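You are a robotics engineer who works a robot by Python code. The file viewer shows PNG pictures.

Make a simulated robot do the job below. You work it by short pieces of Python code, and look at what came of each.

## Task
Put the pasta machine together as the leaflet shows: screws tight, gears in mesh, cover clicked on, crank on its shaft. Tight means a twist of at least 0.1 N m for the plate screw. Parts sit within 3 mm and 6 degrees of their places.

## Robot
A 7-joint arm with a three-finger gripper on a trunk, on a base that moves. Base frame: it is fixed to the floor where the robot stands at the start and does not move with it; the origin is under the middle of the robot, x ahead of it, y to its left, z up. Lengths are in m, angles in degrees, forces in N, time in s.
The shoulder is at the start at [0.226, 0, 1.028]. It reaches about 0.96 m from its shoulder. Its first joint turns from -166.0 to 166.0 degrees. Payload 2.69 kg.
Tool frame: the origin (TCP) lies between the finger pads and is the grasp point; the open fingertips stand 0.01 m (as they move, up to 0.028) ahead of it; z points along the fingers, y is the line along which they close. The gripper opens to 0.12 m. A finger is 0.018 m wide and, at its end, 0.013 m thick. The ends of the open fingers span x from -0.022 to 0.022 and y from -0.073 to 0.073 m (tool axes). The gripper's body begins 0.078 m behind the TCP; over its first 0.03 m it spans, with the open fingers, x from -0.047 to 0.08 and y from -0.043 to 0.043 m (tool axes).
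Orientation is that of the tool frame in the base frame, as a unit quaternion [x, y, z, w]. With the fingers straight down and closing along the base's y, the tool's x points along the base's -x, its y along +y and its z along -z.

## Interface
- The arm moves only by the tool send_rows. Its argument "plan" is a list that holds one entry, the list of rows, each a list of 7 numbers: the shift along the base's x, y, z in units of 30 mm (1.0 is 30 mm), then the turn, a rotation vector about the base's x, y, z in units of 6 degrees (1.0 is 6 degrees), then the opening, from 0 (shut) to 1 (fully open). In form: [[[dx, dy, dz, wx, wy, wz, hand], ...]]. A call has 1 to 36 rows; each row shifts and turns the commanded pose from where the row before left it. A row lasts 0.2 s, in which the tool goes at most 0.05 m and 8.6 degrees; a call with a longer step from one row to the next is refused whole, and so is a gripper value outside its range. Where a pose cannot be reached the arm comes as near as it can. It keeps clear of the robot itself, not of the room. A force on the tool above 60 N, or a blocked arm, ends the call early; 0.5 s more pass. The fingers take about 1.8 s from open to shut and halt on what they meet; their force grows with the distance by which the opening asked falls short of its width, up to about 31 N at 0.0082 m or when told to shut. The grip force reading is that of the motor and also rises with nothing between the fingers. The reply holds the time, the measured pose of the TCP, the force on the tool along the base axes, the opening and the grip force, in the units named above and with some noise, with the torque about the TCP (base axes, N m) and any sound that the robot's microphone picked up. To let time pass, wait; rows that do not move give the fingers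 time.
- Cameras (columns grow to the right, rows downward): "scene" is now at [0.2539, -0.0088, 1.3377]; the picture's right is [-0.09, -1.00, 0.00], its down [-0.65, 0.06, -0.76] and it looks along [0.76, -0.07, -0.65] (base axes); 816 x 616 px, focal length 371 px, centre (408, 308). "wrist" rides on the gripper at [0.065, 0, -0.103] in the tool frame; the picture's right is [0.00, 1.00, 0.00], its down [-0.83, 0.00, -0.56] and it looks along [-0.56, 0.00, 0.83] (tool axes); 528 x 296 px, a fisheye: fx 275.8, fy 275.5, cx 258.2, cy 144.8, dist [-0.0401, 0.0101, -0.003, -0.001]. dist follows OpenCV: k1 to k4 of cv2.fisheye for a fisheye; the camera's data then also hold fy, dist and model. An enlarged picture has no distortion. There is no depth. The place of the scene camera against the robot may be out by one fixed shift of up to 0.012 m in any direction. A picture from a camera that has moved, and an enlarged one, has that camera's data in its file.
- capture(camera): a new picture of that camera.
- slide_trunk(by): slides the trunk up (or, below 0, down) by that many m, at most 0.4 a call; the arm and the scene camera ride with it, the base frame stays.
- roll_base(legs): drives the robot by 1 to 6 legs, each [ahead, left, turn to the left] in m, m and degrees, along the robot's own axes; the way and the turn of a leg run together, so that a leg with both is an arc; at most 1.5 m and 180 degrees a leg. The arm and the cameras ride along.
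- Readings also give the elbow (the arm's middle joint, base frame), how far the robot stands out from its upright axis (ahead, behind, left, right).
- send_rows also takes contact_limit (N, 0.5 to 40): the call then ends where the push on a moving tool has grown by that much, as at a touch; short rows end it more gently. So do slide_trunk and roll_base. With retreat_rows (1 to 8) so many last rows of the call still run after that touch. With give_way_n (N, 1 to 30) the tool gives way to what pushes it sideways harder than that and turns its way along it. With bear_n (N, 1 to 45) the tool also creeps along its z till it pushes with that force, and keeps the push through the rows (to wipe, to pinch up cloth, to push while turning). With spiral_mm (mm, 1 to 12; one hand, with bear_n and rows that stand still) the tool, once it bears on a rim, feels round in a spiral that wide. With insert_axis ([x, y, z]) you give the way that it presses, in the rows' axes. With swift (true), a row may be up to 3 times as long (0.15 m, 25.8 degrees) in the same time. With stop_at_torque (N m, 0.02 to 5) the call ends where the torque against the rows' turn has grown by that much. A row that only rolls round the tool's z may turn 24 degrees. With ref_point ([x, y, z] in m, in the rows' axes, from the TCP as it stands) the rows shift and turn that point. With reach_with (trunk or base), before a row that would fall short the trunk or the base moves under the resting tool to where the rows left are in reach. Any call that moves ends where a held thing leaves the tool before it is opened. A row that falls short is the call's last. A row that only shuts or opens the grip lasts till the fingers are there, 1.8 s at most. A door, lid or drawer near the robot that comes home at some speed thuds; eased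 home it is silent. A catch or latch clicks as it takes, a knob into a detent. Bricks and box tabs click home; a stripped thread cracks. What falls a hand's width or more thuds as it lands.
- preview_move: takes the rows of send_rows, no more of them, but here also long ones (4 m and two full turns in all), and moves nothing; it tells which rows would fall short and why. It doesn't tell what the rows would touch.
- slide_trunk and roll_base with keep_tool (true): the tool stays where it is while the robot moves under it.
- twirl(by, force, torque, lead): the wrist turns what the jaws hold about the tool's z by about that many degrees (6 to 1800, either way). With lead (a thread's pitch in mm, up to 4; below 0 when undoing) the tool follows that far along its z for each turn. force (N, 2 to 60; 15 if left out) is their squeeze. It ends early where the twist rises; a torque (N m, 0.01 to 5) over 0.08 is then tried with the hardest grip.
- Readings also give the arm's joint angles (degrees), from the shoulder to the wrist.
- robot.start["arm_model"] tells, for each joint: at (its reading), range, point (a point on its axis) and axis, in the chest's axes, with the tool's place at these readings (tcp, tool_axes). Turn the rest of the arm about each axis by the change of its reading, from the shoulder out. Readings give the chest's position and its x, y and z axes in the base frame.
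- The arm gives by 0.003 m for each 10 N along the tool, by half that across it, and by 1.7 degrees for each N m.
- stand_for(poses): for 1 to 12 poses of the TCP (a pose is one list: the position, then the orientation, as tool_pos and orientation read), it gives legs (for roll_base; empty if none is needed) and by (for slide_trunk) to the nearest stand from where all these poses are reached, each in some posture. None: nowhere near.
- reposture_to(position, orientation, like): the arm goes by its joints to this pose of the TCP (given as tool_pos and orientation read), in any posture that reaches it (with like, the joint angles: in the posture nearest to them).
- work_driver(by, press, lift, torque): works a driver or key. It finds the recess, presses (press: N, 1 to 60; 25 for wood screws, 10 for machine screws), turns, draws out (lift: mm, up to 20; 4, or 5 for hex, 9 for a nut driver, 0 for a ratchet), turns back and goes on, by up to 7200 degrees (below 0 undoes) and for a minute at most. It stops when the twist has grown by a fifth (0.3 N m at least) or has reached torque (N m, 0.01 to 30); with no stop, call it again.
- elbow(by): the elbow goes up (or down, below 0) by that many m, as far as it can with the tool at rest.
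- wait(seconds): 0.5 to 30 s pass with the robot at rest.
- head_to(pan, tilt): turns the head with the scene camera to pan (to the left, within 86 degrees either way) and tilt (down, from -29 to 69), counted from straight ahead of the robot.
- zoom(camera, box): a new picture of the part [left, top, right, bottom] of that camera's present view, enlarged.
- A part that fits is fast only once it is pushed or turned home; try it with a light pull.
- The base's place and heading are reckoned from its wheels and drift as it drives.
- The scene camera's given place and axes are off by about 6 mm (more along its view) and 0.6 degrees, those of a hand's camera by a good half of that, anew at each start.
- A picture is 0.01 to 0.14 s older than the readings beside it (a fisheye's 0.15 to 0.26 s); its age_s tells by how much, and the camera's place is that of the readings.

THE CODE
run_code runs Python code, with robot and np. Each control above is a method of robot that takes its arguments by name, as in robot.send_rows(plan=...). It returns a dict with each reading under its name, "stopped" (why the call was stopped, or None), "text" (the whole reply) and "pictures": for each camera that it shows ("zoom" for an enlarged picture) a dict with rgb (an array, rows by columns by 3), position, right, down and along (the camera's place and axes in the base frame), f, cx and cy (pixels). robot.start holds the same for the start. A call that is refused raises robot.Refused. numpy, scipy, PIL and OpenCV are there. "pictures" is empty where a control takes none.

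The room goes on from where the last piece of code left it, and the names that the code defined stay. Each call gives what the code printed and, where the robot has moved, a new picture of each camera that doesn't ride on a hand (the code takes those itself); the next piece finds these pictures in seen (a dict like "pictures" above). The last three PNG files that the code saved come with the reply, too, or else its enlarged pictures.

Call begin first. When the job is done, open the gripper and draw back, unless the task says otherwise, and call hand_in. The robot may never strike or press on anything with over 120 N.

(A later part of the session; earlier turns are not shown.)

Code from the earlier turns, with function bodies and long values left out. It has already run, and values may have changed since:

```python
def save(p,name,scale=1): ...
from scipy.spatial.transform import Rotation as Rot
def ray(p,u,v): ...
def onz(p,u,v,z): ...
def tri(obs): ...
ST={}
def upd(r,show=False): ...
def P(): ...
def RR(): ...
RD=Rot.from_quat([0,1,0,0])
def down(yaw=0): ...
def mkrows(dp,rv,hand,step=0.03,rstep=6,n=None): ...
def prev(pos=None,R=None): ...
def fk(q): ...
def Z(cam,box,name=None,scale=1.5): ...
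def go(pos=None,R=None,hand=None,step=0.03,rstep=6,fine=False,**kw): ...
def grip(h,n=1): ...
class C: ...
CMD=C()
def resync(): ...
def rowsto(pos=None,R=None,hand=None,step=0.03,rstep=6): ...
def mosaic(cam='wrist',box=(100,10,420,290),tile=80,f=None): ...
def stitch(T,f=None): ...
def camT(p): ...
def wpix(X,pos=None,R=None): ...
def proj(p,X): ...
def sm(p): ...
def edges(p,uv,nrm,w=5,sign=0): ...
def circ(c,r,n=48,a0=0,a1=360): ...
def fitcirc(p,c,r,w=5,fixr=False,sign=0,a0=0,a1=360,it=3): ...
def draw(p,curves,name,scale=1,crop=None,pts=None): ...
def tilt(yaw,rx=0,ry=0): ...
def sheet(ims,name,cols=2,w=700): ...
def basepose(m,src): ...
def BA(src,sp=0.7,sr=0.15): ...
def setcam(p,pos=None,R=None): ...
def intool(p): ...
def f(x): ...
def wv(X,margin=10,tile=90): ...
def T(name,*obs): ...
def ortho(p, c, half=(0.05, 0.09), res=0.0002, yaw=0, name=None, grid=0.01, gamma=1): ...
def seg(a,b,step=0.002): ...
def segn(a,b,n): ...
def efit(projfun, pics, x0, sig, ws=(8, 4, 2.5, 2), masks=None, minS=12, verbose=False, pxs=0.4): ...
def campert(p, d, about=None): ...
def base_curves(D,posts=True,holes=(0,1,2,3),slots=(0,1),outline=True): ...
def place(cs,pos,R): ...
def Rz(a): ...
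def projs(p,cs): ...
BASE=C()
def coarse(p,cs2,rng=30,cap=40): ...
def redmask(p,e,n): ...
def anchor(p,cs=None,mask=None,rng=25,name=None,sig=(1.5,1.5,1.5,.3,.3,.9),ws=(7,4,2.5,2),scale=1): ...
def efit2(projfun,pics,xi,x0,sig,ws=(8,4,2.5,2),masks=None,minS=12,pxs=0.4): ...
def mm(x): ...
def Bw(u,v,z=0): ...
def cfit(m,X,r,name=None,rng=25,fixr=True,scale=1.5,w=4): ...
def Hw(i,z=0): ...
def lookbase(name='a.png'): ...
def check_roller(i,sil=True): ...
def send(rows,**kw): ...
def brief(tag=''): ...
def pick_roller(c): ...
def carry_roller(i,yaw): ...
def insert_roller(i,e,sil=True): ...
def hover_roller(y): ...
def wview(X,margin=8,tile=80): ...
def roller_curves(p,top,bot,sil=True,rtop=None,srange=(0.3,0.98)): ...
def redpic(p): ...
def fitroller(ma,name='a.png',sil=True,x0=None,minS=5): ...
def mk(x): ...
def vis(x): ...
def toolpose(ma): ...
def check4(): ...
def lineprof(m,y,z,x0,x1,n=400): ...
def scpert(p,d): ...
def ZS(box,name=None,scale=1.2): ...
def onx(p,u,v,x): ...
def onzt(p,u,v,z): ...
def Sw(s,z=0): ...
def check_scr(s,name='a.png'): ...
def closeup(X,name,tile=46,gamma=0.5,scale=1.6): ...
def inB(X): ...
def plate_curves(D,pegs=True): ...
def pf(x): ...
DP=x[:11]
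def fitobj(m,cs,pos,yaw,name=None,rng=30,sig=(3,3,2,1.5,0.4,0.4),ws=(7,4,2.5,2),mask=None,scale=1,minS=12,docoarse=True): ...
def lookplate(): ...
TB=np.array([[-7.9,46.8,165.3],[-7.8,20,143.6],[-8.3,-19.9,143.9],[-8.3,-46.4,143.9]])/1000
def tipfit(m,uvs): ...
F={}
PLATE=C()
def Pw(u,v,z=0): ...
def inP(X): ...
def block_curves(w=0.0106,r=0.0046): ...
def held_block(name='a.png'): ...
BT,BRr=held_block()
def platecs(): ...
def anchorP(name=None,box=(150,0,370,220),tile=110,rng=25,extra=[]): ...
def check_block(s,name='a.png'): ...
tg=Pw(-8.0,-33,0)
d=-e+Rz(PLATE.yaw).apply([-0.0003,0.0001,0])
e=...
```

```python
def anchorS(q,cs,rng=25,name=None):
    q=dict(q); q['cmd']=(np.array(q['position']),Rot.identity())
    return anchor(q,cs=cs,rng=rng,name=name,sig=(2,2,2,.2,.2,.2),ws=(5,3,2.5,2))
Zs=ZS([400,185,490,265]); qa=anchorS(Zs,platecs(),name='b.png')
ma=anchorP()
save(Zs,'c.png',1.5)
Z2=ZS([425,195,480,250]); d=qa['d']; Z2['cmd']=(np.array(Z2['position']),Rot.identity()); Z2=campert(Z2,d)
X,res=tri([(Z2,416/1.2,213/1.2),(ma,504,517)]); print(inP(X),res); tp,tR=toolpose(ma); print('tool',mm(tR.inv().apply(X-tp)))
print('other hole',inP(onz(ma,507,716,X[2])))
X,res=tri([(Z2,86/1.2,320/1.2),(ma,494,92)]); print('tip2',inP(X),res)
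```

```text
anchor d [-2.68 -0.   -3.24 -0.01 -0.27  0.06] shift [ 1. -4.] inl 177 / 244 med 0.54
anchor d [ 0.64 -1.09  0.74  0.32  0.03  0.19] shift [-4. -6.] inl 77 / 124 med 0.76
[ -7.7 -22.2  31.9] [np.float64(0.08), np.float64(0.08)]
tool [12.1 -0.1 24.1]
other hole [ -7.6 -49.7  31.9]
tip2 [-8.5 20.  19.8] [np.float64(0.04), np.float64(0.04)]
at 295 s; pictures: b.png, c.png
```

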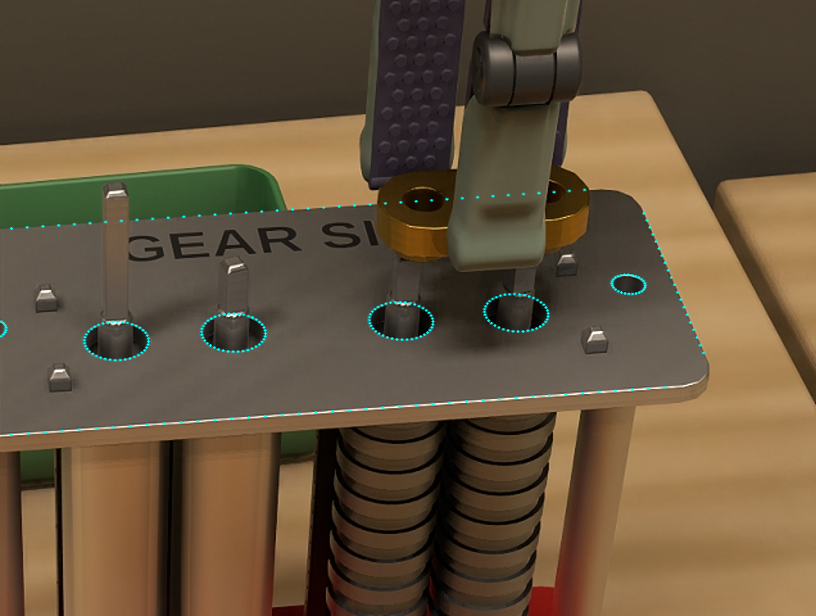

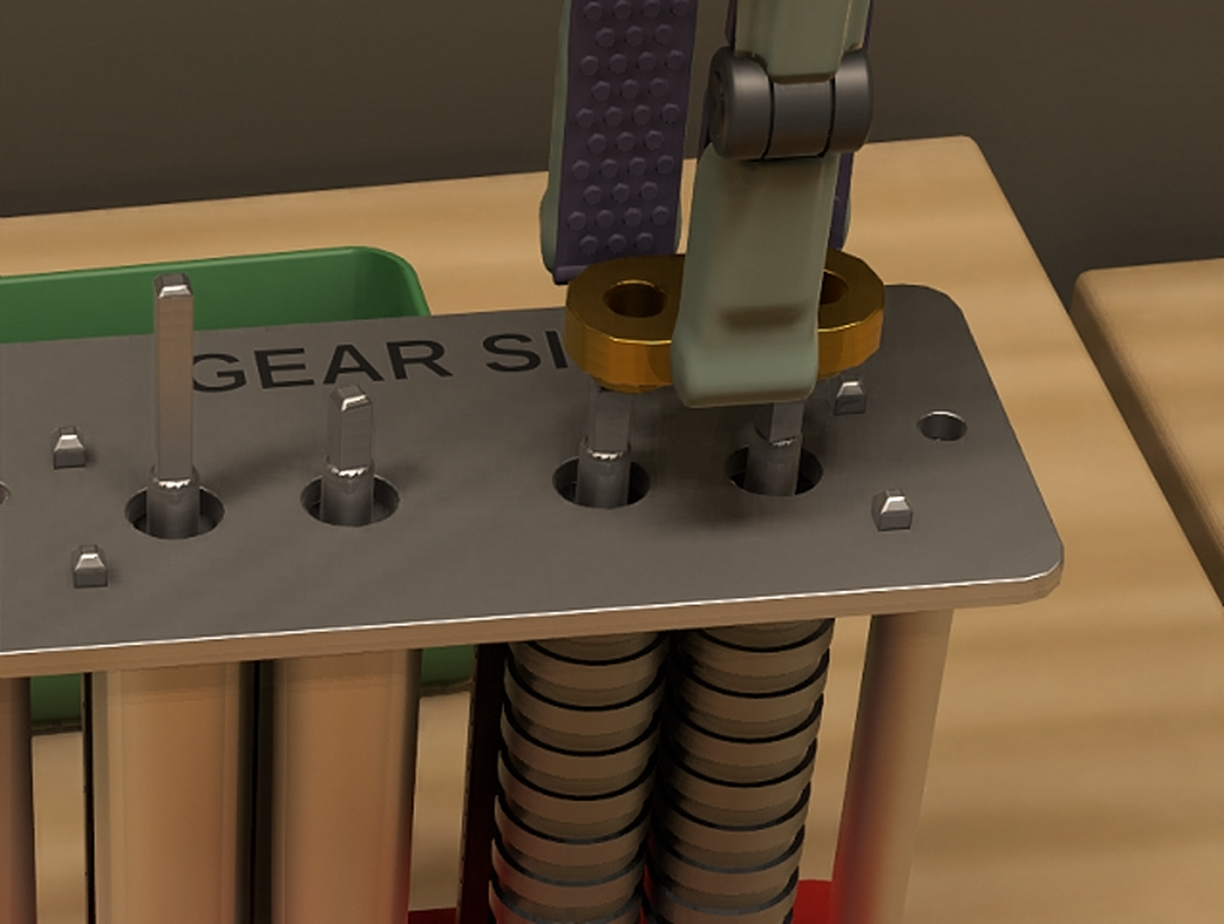

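```python
BT=np.array([-0.0014,-0.0001,0.0240])
go(CMD.p+[0,0,0.002]); go(CMD.p+Rz(PLATE.yaw).apply([-0.0007,0.0027,0])); 
def block_curves(w=0.0110,r=0.00475):
    return [circ([0,s*0.0136,0],r,40) for s in(1,-1)]+[segn([s*w,-0.012,0],[s*w,0.012,0],16) for s in (1,-1)]
e,ye=check_block(-1); Zs=ZS([425,195,480,250],'b.png')
```

```text
anchor d [ 0.7  -1.26  1.47  0.31 -0.01  0.43] shift [-4. -9.] inl 83 / 125 med 0.53
block err [-0.2 -0.1 27.7] yaw err 0.41
at 296 s; pictures: scene, a.png, b.png
```

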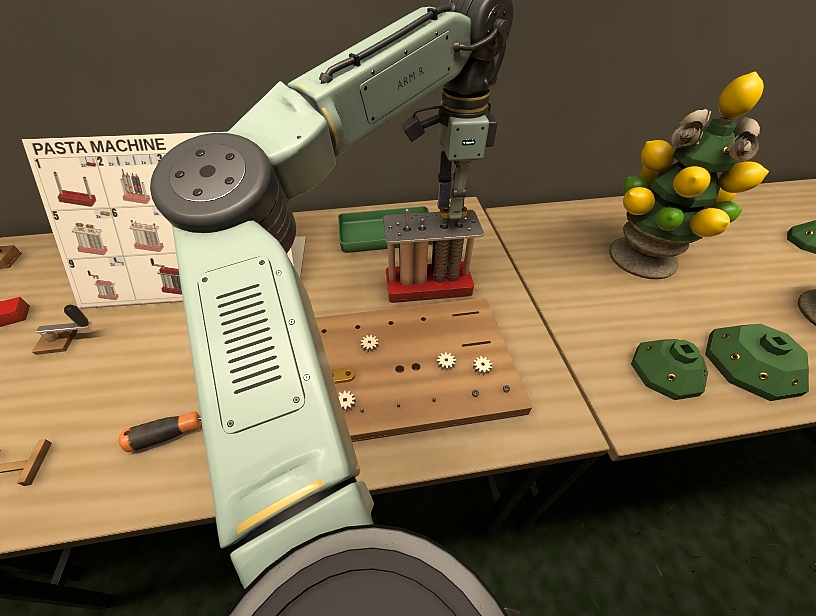

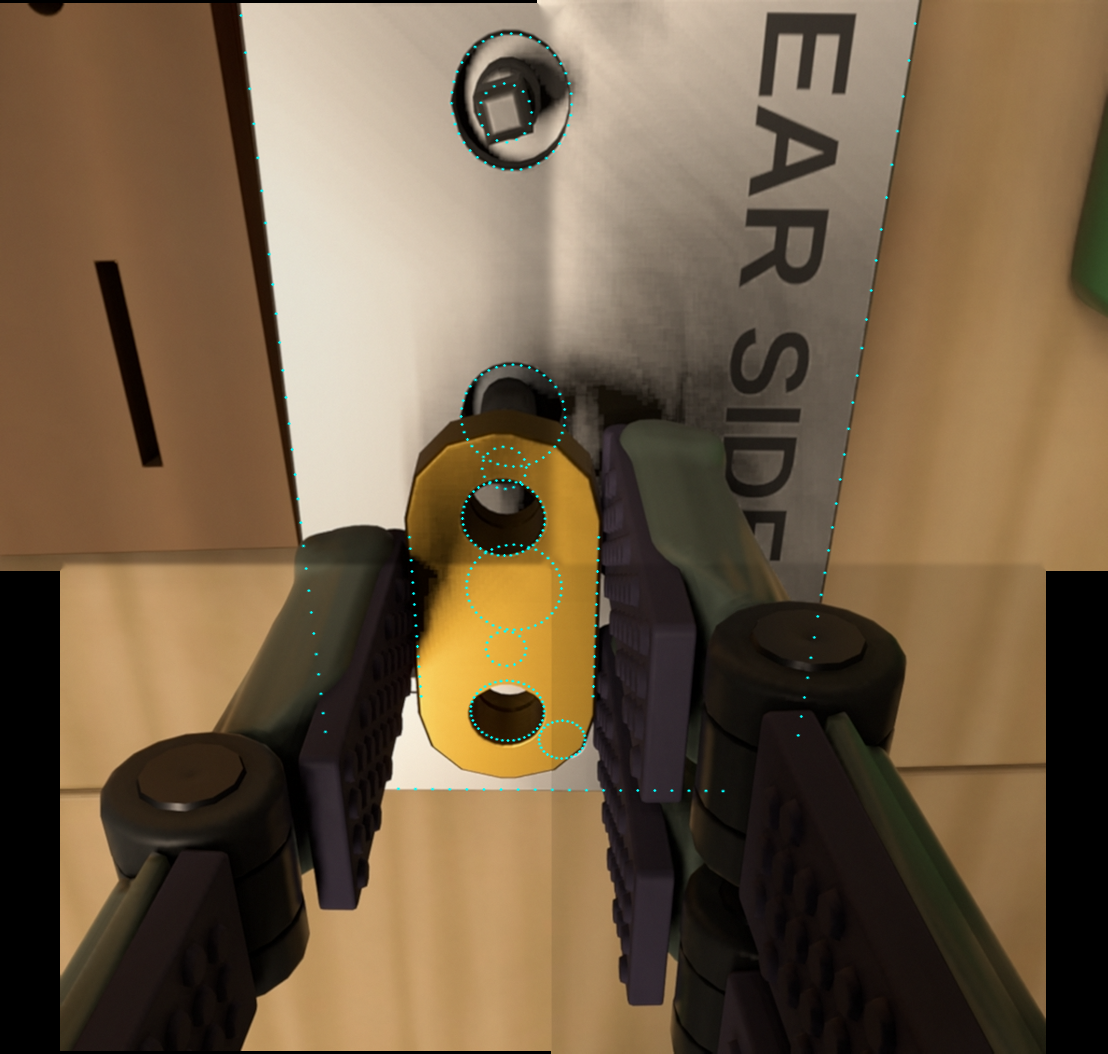

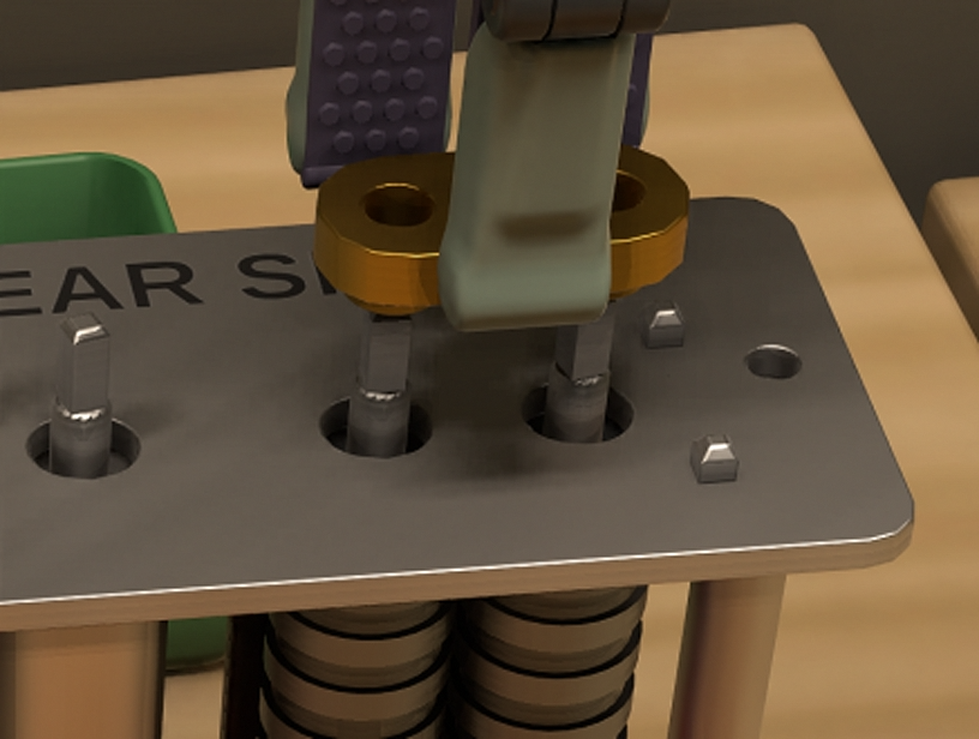

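```python
go([CMD.p[0],CMD.p[1],0.974],step=0.0015,contact_limit=3); brief(); e,ye=check_block(-1)
if not ST.get('stopped'):
    d=-e+Rz(PLATE.yaw).apply([-0.0003,0.0001,0]); d[2]=-0.001; print(mm(d))
    if np.linalg.norm(d[:2])>0.0004: go(CMD.p+d,contact_limit=3)
    go([CMD.p[0],CMD.p[1],0.956],step=0.0012,contact_limit=4); brief(); e,ye=check_block(-1)
Zs=ZS([425,195,480,250],'b.png')
```

```text
t 298.5 pos [ 1.0146 -0.4669  0.9745] d_mm [ 0.  -2.8  0.5] rpy [  0.24   0.25 -91.94] F [0.4, -0.4, -1.1] T [-0.02, 0.02, -0.01] w 0.0229 31.1 J [-20.7, 105.8, 81.3, 75.9, -103.2, -102.0, 34.5]
anchor d [ 1.29 -0.61  1.24  0.33  0.09  0.46] shift [-8. -5.] inl 89 / 131 med 0.42
block err [ 0.3  0.6 14.8] yaw err 0.44
[-0.6 -0.4 -1. ]
STOPPED: stopped in row 14: the force on the tool changed by as much as was ask
 t 302.3 pos [ 1.0151 -0.4663  0.9629] d_mm [ 1.1 -1.7  0. ] rpy [  0.24   0.25 -91.94] F [0.2, -0.3, 0.5] T [0.02, -0.01, 0.04] w 0.0229 30.6 J [-20.9, 104.6, 81.6, 76.9, -102.3, -101.3, 34.0]
anchor d [ 1.48 -0.2  -1.31  0.39  0.16  0.69] shift [-12.   8.] inl 88 / 135 med 0.52
block err [-0.1  0.6  1.1] yaw err 0.66
at 302 s; pictures: scene, a.png, b.png
```

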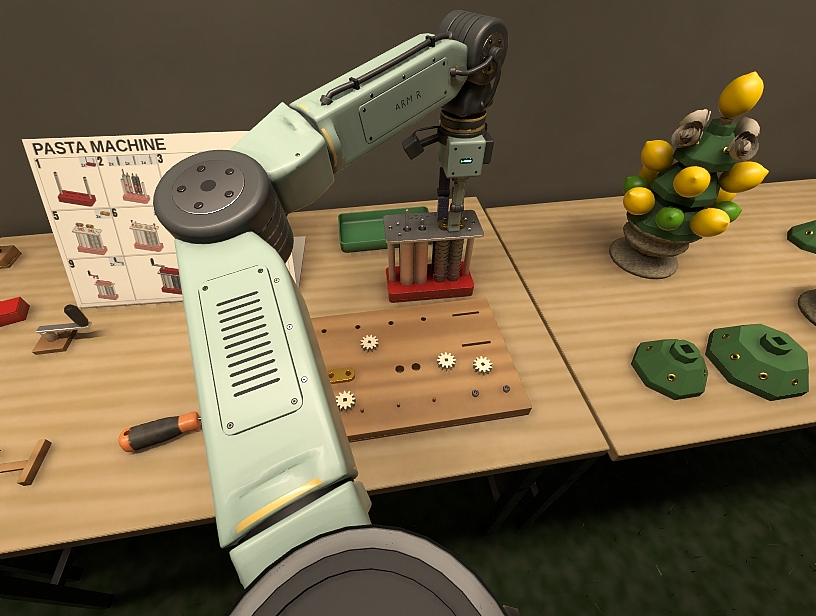

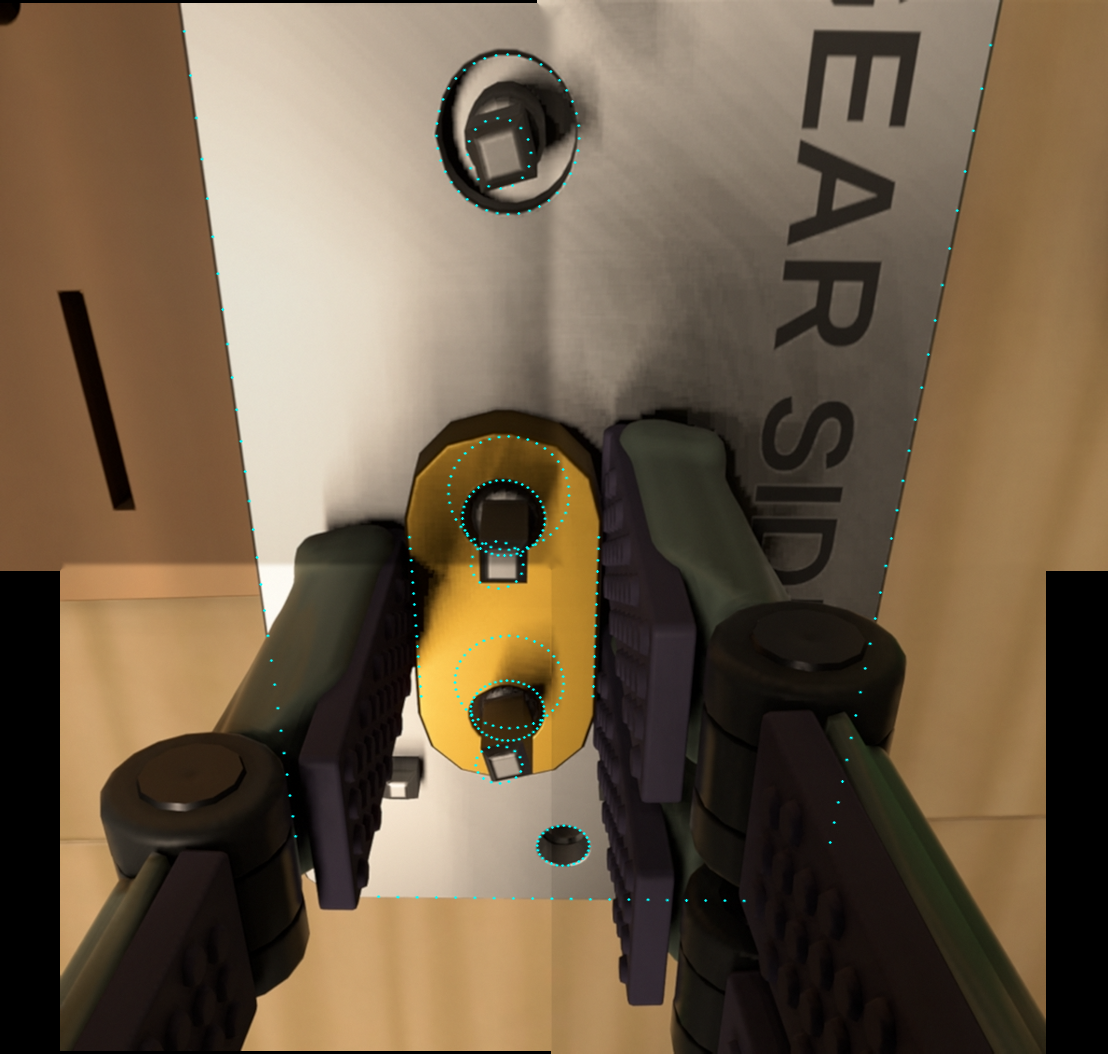

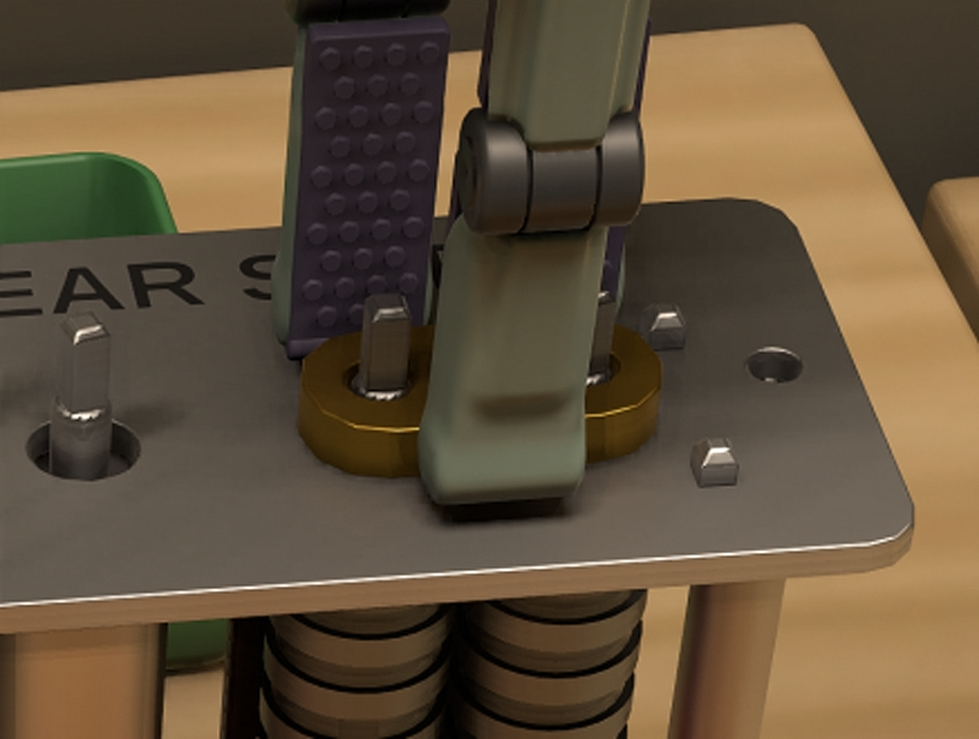

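```python
grip(0.29); go(CMD.p+[0,0,0.05],step=0.008)
b2=(F['b2a']+F['b2b'])/2; b2[2]=0.8105
go([0.86,-0.28,1.0],down(-90),step=0.025); go([b2[0],b2[1],0.90],step=0.025); go([b2[0],b2[1],0.86],step=0.015); brief()
def block_curves(w=0.0109,r=0.00472):
    return [circ([0,s*0.01365,0],r,40) for s in(1,-1)]+[segn([s*w,-0.012,0],[s*w,0.012,0],16) for s in (1,-1)]
m=wv([b2+[0,0.024,0],b2-[0,0.024,0]],tile=110,margin=5)
bp_,bR,by_=fitobj(m,block_curves(),b2,0,None,rng=30,sig=(3,3,3,2,.3,.3),scale=1.6)
assert np.linalg.norm(bp_-b2)<0.006
go([bp_[0],bp_[1],0.842],down(-90+by_),step=0.008)
go([CMD.p[0],CMD.p[1],0.826],step=0.0015,contact_limit=2.5); brief('touch'); 
m=wv([b2+[0,0.024,0],b2-[0,0.024,0]],tile=120,margin=0)
bp_,bR,by_=fitobj(m,block_curves(),bp_,by_,'a.png',rng=30,sig=(3,3,3,2,.3,.3),scale=1.6); print(mm(bp_-CMD.p))
```

```text
NOTE: ['mean force: [0.26, 0.24, 0.15]']
 t 309.5 pos [ 0.8162 -0.2482  0.8588] d_mm [-0.3 -1.3 -1.2] rpy [  0.     0.32 -90.  ] F [-0.5, 1.0, 0.3] T [-0.01, 0.0, 0.04] w 0.0343 0.0 J [-70.7, 95.5, 79.6, 130.8, -100.9, -94.5, 29.3]
obj [ 816.87 -245.36  813.53   -0.17    0.15    0.01] inl 88 / 111 sd [0.02 0.11 0.24 0.11 0.23 0.29]
STOPPED: stopped in row 7: the force on the tool changed by as much as was aske
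touch t 312.4 pos [ 0.8176 -0.2467  0.8316] d_mm [ 0.7 -1.3  0. ] rpy [  0.08   0.24 -90.  ] F [-0.3, 0.8, -0.7] T [0.02, -0.04, -0.02] w 0.0343 0.0 J [-70.9, 92.5, 84.3, 131.8, -95.5, -92.7, 29.3]
obj [ 816.99 -245.26  811.01   -0.37    0.19    0.01] inl 93 / 112 sd [0.02 0.1  0.19 0.1  0.2  0.29]
[  0.1   0.1 -20.6]
at 312 s; pictures: scene, a.png
```

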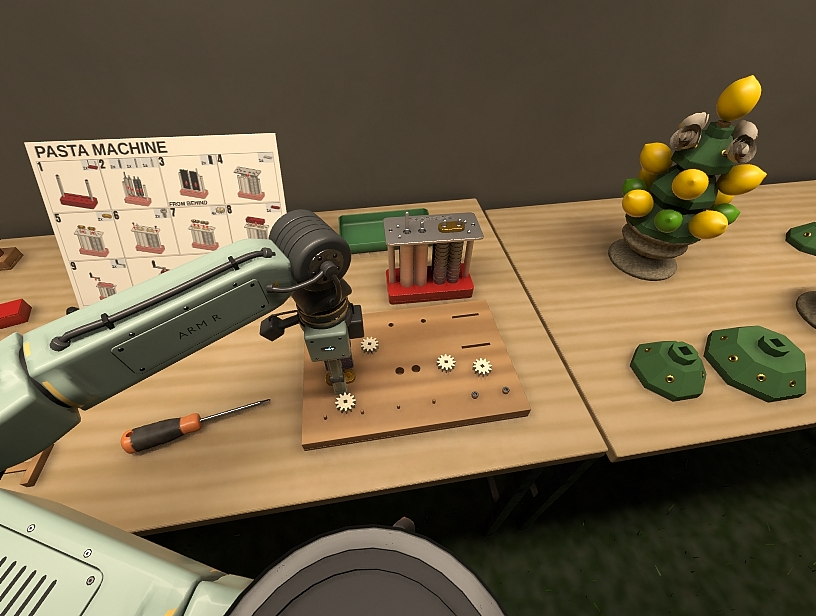

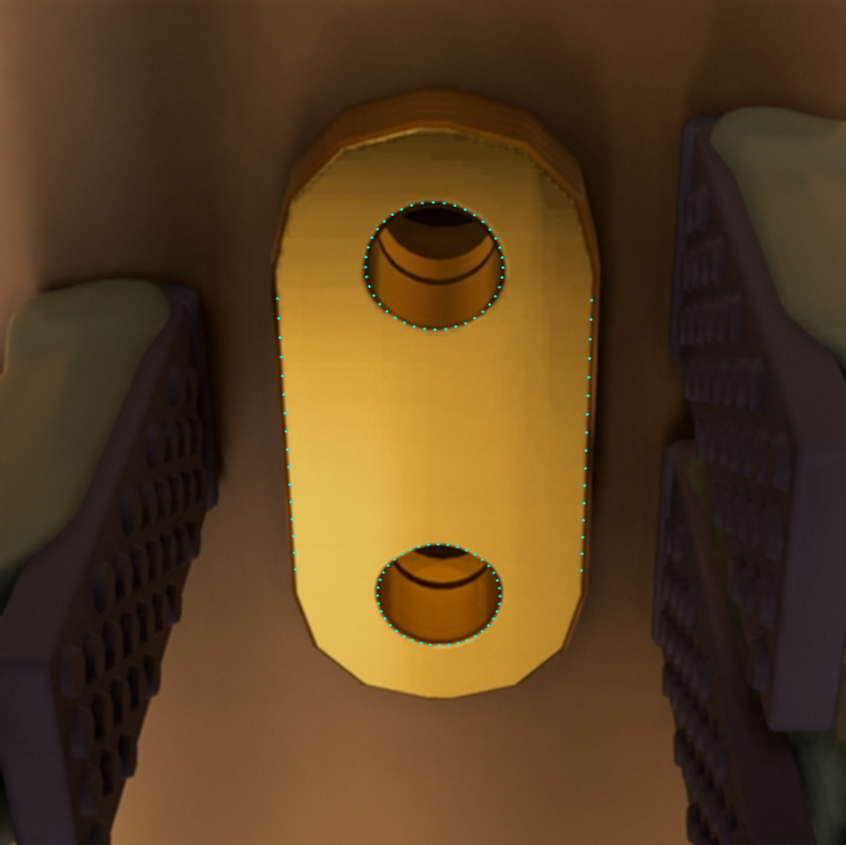

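```python
grip(0.2); grip(0.0); upd(robot.wait(seconds=0.6)); brief('gripped')
go(CMD.p+[0,0,0.012],step=0.002); go(CMD.p+[0,0,0.03],step=0.01); brief()
BT,BRr=held_block('c.png')
tg=Pw(-8.0,33,0)
go([0.85,-0.28,1.03],step=0.025); go([tg[0],tg[1],1.03],down(-90+PLATE.yaw-0.3),step=0.02); go([tg[0],tg[1]+0.001,1.010],step=0.005,contact_limit=3); brief()
e,ye=check_block(1)
Zs=ZS([385,185,445,245],'b.png')
```

```text
NOTE: ['mean force: [-0.03, -0.18, 0.13]']
  NOTE: ['mean force: [0.06, 0.08, -0.05]']
gripped t 314.3 pos [ 0.8175 -0.247   0.8332] d_mm [ 0.6 -1.6  1.6] rpy [  0.08   0.24 -90.  ] F [1.1, -0.4, 0.3] T [-0.03, -0.01, 0.02] w 0.0234 31.3 J [-70.8, 92.5, 84.3, 131.8, -95.5, -92.7, 29.1]
 t 316.8 pos [ 0.816  -0.2482  0.8771] d_mm [-0.9 -2.8  3.5] rpy [  0.16   0.32 -90.  ] F [0.2, 0.2, 0.0] T [0.02, -0.03, 0.02] w 0.0234 31.0 J [-70.5, 94.9, 77.8, 130.8, -101.5, -96.1, 29.0]
obj [ 816.81 -244.12  853.51   -0.21    0.8     0.18] inl 83 / 104 sd [0.02 0.15 0.29 0.11 0.31 0.73]
in tool [ 1.2 -0.1 20.1] yaw -0.04310802901009836
 t 322.6 pos [ 1.0182 -0.401   1.0113] d_mm [ 0.1 -1.4  1.3] rpy [ -0.24   0.08 -92.76] F [-0.2, 0.1, -0.3] T [-0.02, -0.02, 0.02] w 0.0234 30.4 J [-28.4, 110.5, 82.0, 76.3, -108.6, -102.3, 41.6]
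anchor d [0.13 0.08 1.25 0.3  0.15 0.33] shift [1. 1.] inl 145 / 185 med 0.38
block err [ 0.1  2.4 54.7] yaw err -0.01
at 323 s; pictures: scene, c.png, a.png, b.png
```

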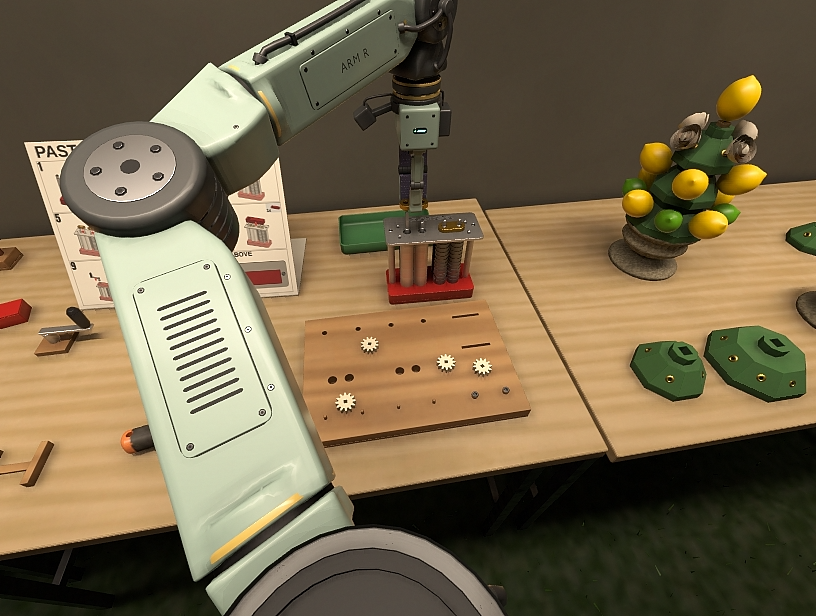

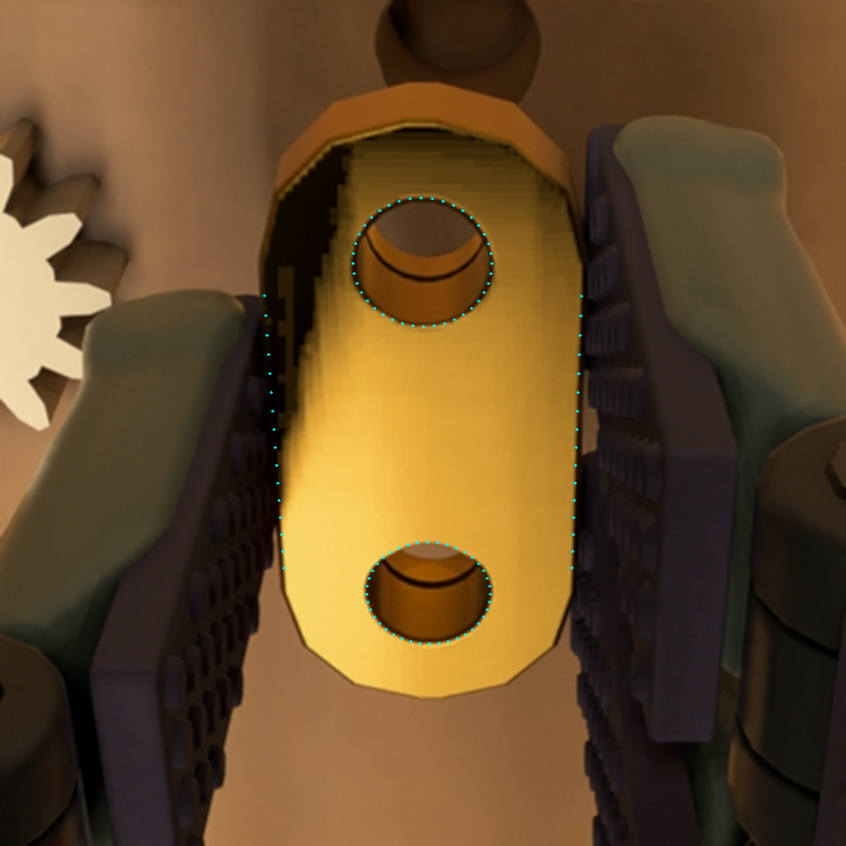

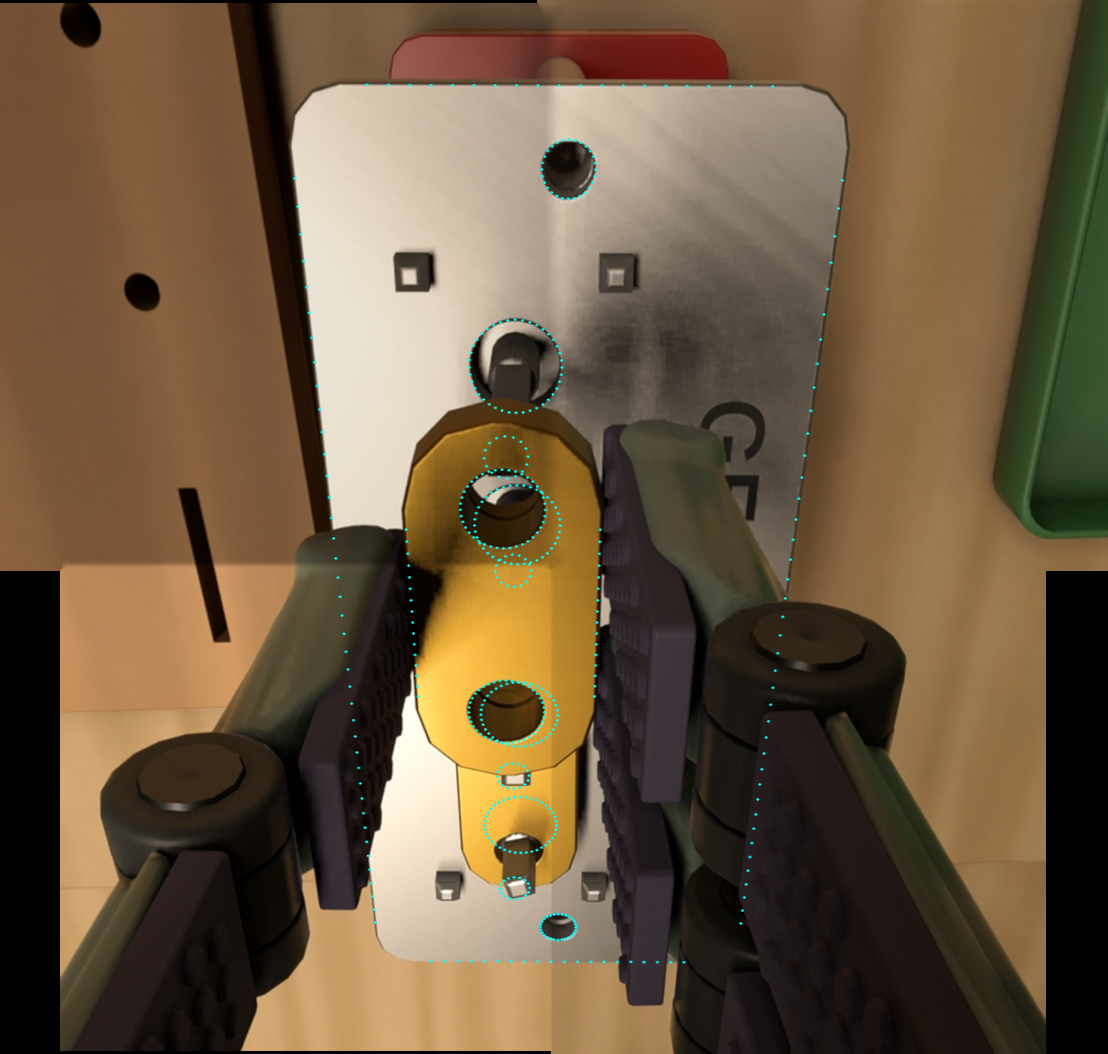

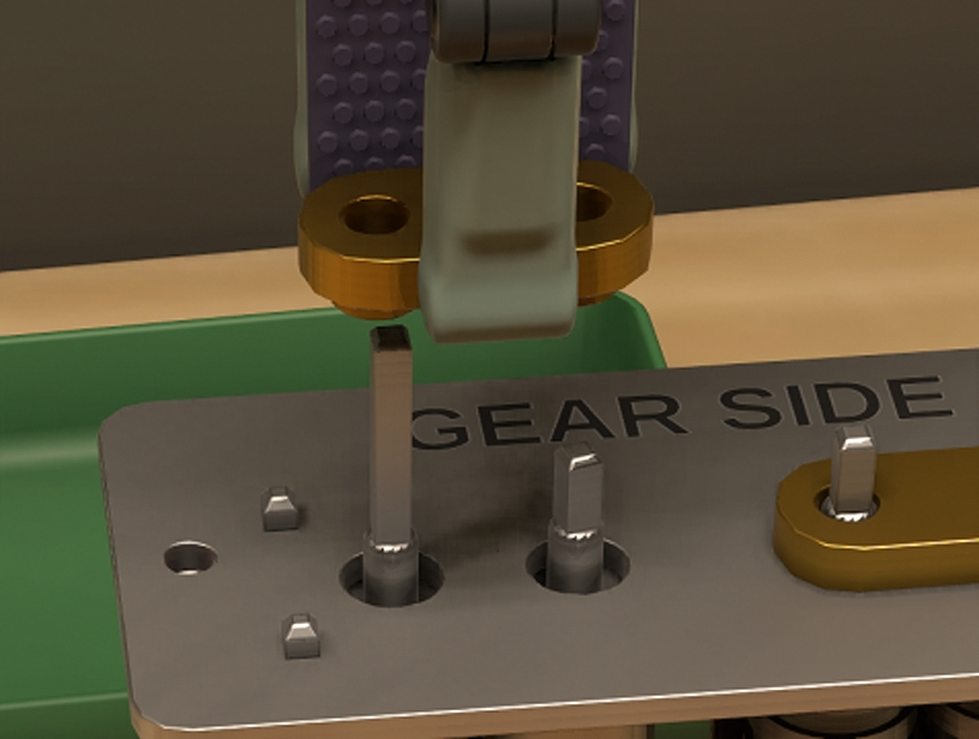

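```python
go(CMD.p+[-0.0003,-0.0023,-0.003]); e,ye=check_block(1)
if np.linalg.norm(e[:2])>0.0006: go(CMD.p+[-e[0],-e[1],-0.001])
go([CMD.p[0],CMD.p[1],0.985],step=0.002,contact_limit=3); brief(); e,ye=check_block(1)
if not ST.get('stopped'):
    if np.linalg.norm(e[:2])>0.0005: go(CMD.p+[-e[0],-e[1],-0.001],contact_limit=3)
    go([CMD.p[0],CMD.p[1],0.971],step=0.002,contact_limit=3); brief(); e,ye=check_block(1)
if not ST.get('stopped'):
    if np.linalg.norm(e[:2])>0.0005: go(CMD.p+[-e[0],-e[1],-0.001],contact_limit=3)
    go([CMD.p[0],CMD.p[1],0.953],step=0.0012,contact_limit=4); brief(); e,ye=check_block(1)
Zs=ZS([385,195,445,250],'b.png')
```

```text
anchor d [-0.78  0.75  0.98  0.33  0.13  0.35] shift [6. 4.] inl 143 / 178 med 0.4
block err [-1.1  0.8 51.5] yaw err 0.01
 t 326.3 pos [ 1.0181 -0.405   0.9858] d_mm [-0.9 -2.3  0.8] rpy [ -0.25   0.08 -92.68] F [-0.6, 0.2, 0.2] T [-0.03, 0.0, 0.0] w 0.0234 30.9 J [-28.6, 108.9, 83.6, 78.5, -107.6, -99.9, 40.6]
anchor d [ 0.33 -0.23  1.04  0.35  0.33  0.32] shift [0. 0.] inl 121 / 170 med 0.45
block err [ 1.  -1.  29.5] yaw err -0.02
 t 328.6 pos [ 1.0182 -0.4032  0.9703] d_mm [ 0.3 -1.5 -0.7] rpy [ -0.17   0.16 -92.68] F [0.4, 0.0, 0.4] T [0.0, 0.01, 0.05] w 0.0234 31.0 J [-29.2, 107.6, 84.0, 79.8, -106.6, -98.9, 40.1]
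anchor d [ 1.11  0.36 -0.01 -0.07  0.54  0.37] shift [-5.  5.] inl 75 / 112 med 0.3
block err [ 0.7  0.4 14.5] yaw err 0.02
STOPPED: stopped in row 13: the force on the tool changed by as much as was ask
 t 332.3 pos [ 1.0162 -0.4036  0.9601] d_mm [-1.  -1.4  0. ] rpy [ -0.17   0.16 -92.68] F [0.4, 0.8, 0.6] T [0.01, -0.06, 0.03] w 0.0234 31.0 J [-29.5, 107.5, 85.1, 81.0, -106.8, -97.5, 39.7]
anchor d [ 1.14  0.89 -0.85 -0.09  0.45 -0.15] shift [-6. 12.] inl 76 / 118 med 0.42
block err [0.1 0.5 2.7] yaw err -0.49
at 332 s; pictures: scene, a.png, b.png
```

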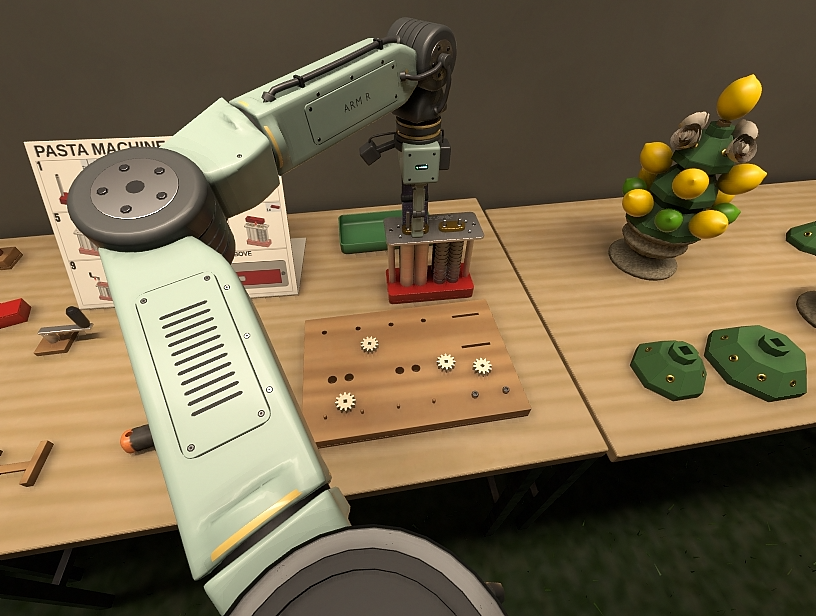

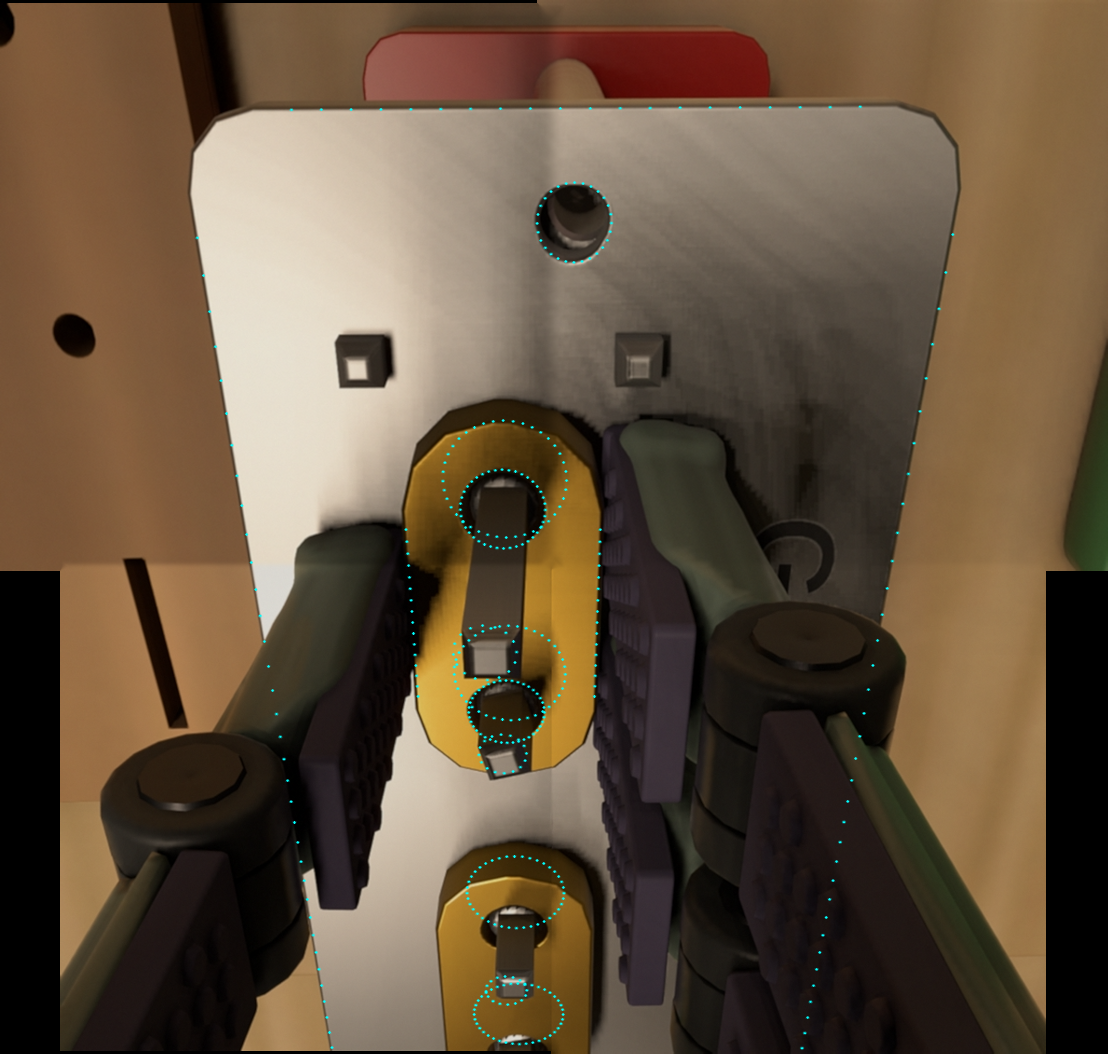

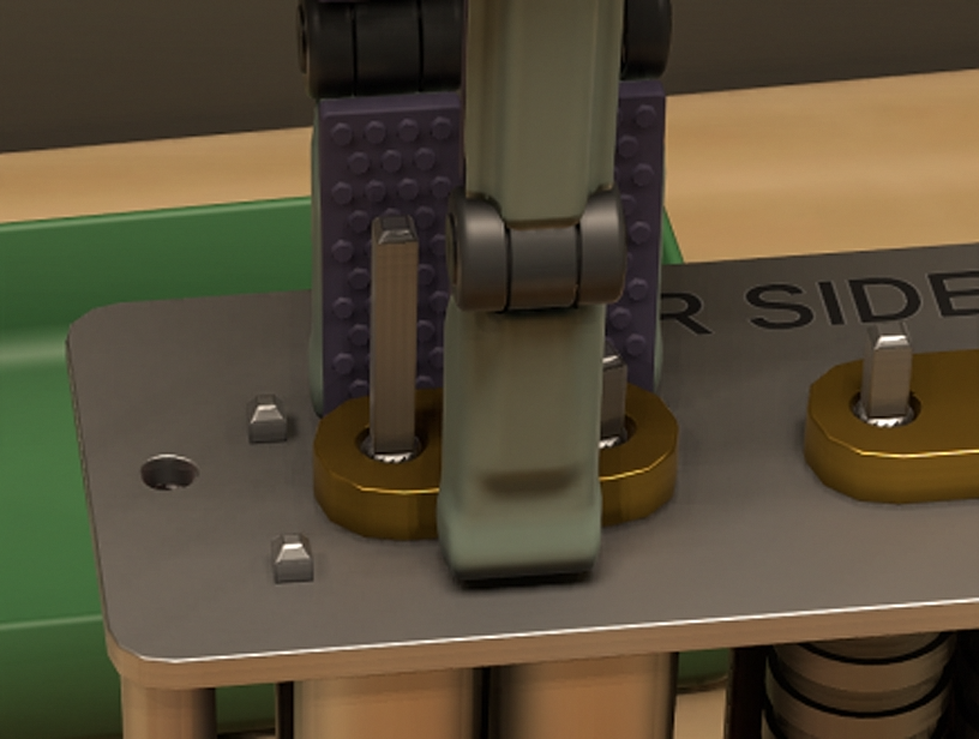

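```python
grip(0.29); go(CMD.p+[0,0,0.06],step=0.006)
go([1.06,-0.38,1.03],down(-2.4),hand=0.4)
def lookholes():
    HVW=[]
    for s in (1,-1):
        h=Pw(0,75*s,0); go([h[0]+0.048,h[1]-0.004,1.01]); 
        m=wv(h,margin=1,tile=40); c,rr=cfit(m,h,0.0039,None,rng=40,fixr=False); 
        HVW.append((m,c))
    sheet([ortho(m,c+[0,0,-0.004],(0.007,0.007),0.00002,0,None,grid=0.001,gamma=0.55) for m,c in HVW],'a.png',w=0)
lookholes()
Zs=ZS([375,195,495,260],'b.png',1.4)
```

```text
NOTE: ['mean force: [0.02, 0.16, 0.34]']
circle [1028.1 -358.9  929.4] 3.88 0.058
circle [1021.7 -505.7  929.4] 3.98 0.057
at 341 s; pictures: scene, a.png, b.png
```

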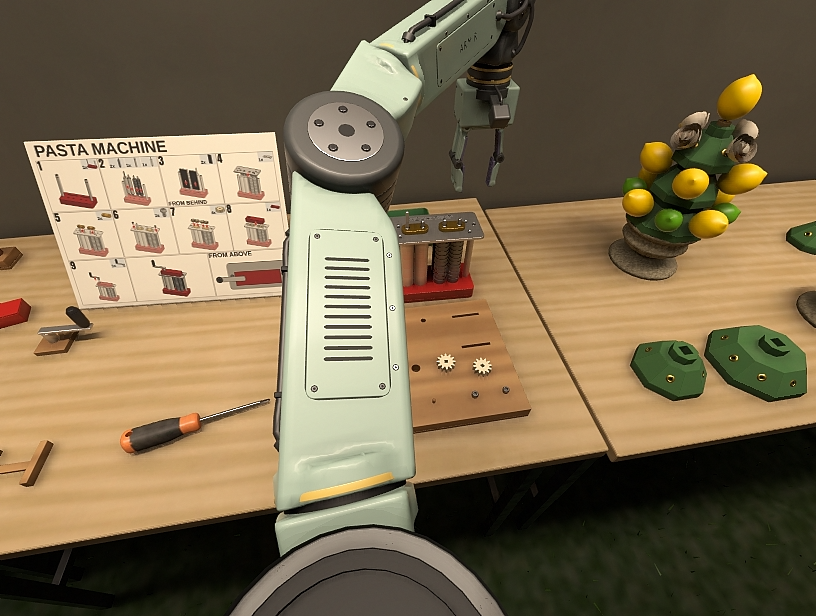

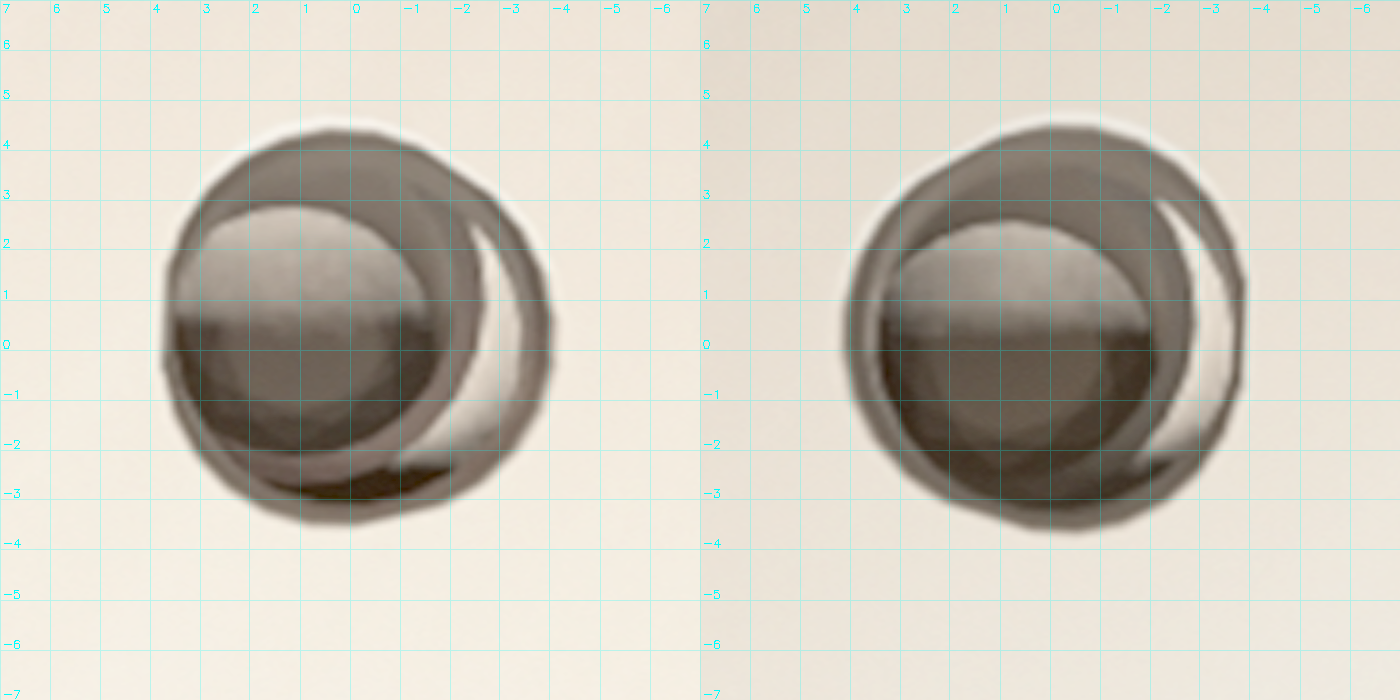

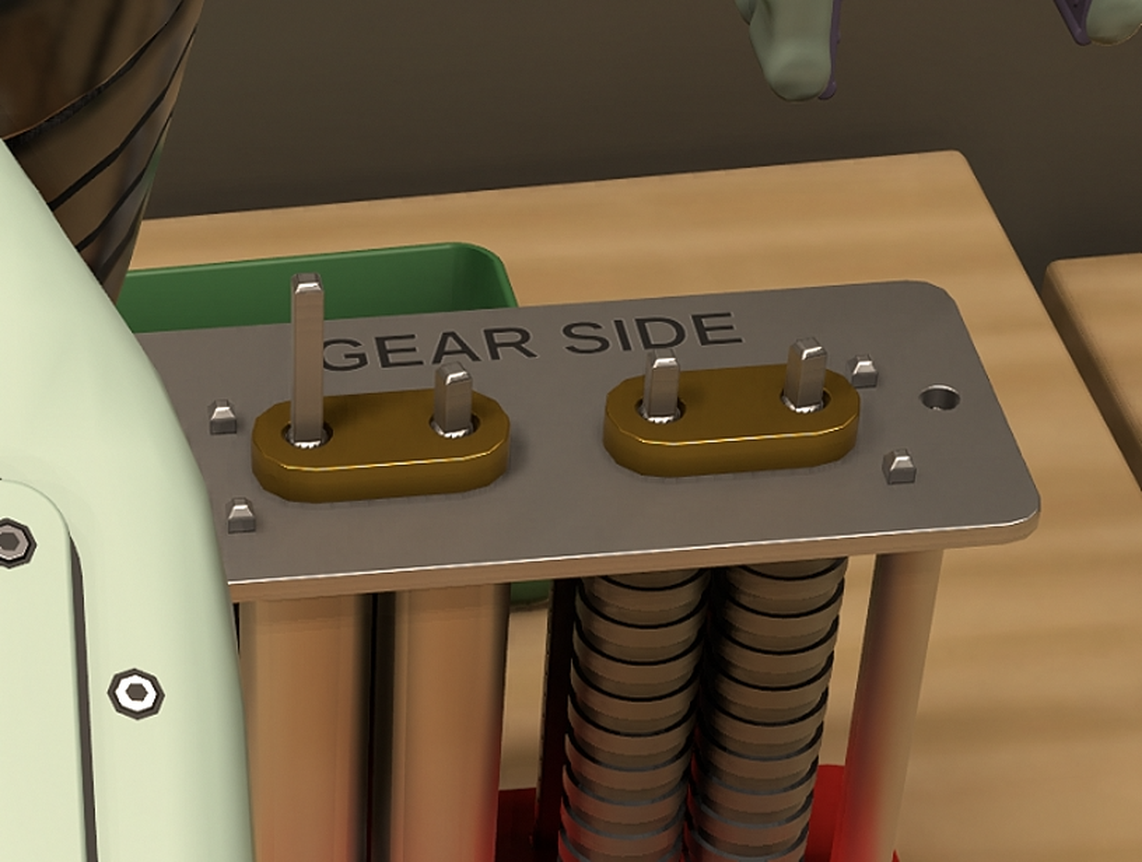

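```python
sA=np.array([0.7503,-0.4509,0.811])
go([0.90,-0.46,1.02],down(-45),hand=0.2); go([0.78,-0.455,0.93],down(-90)); prev([sA[0],sA[1],0.83],down(-90))
go([sA[0],sA[1],0.86],step=0.015); brief()
m=wv(sA,tile=50,margin=1); c,rr=cfit(m,sA,0.0044,'a.png',rng=60,fixr=False)
```

```text
every row is in reach
 t 346.8 pos [ 0.7485 -0.4531  0.8567] d_mm [-1.8 -2.2 -3.3] rpy [  0.16   0.16 -89.92] F [-0.1, -0.3, 0.7] T [0.03, 0.0, 0.0] w 0.0244 0.1 J [-37.2, 99.2, 81.9, 135.0, -102.1, -89.3, -8.2]
circle [ 752.5 -451.4  811. ] 4.41 0.013
at 347 s; pictures: scene, a.png
```

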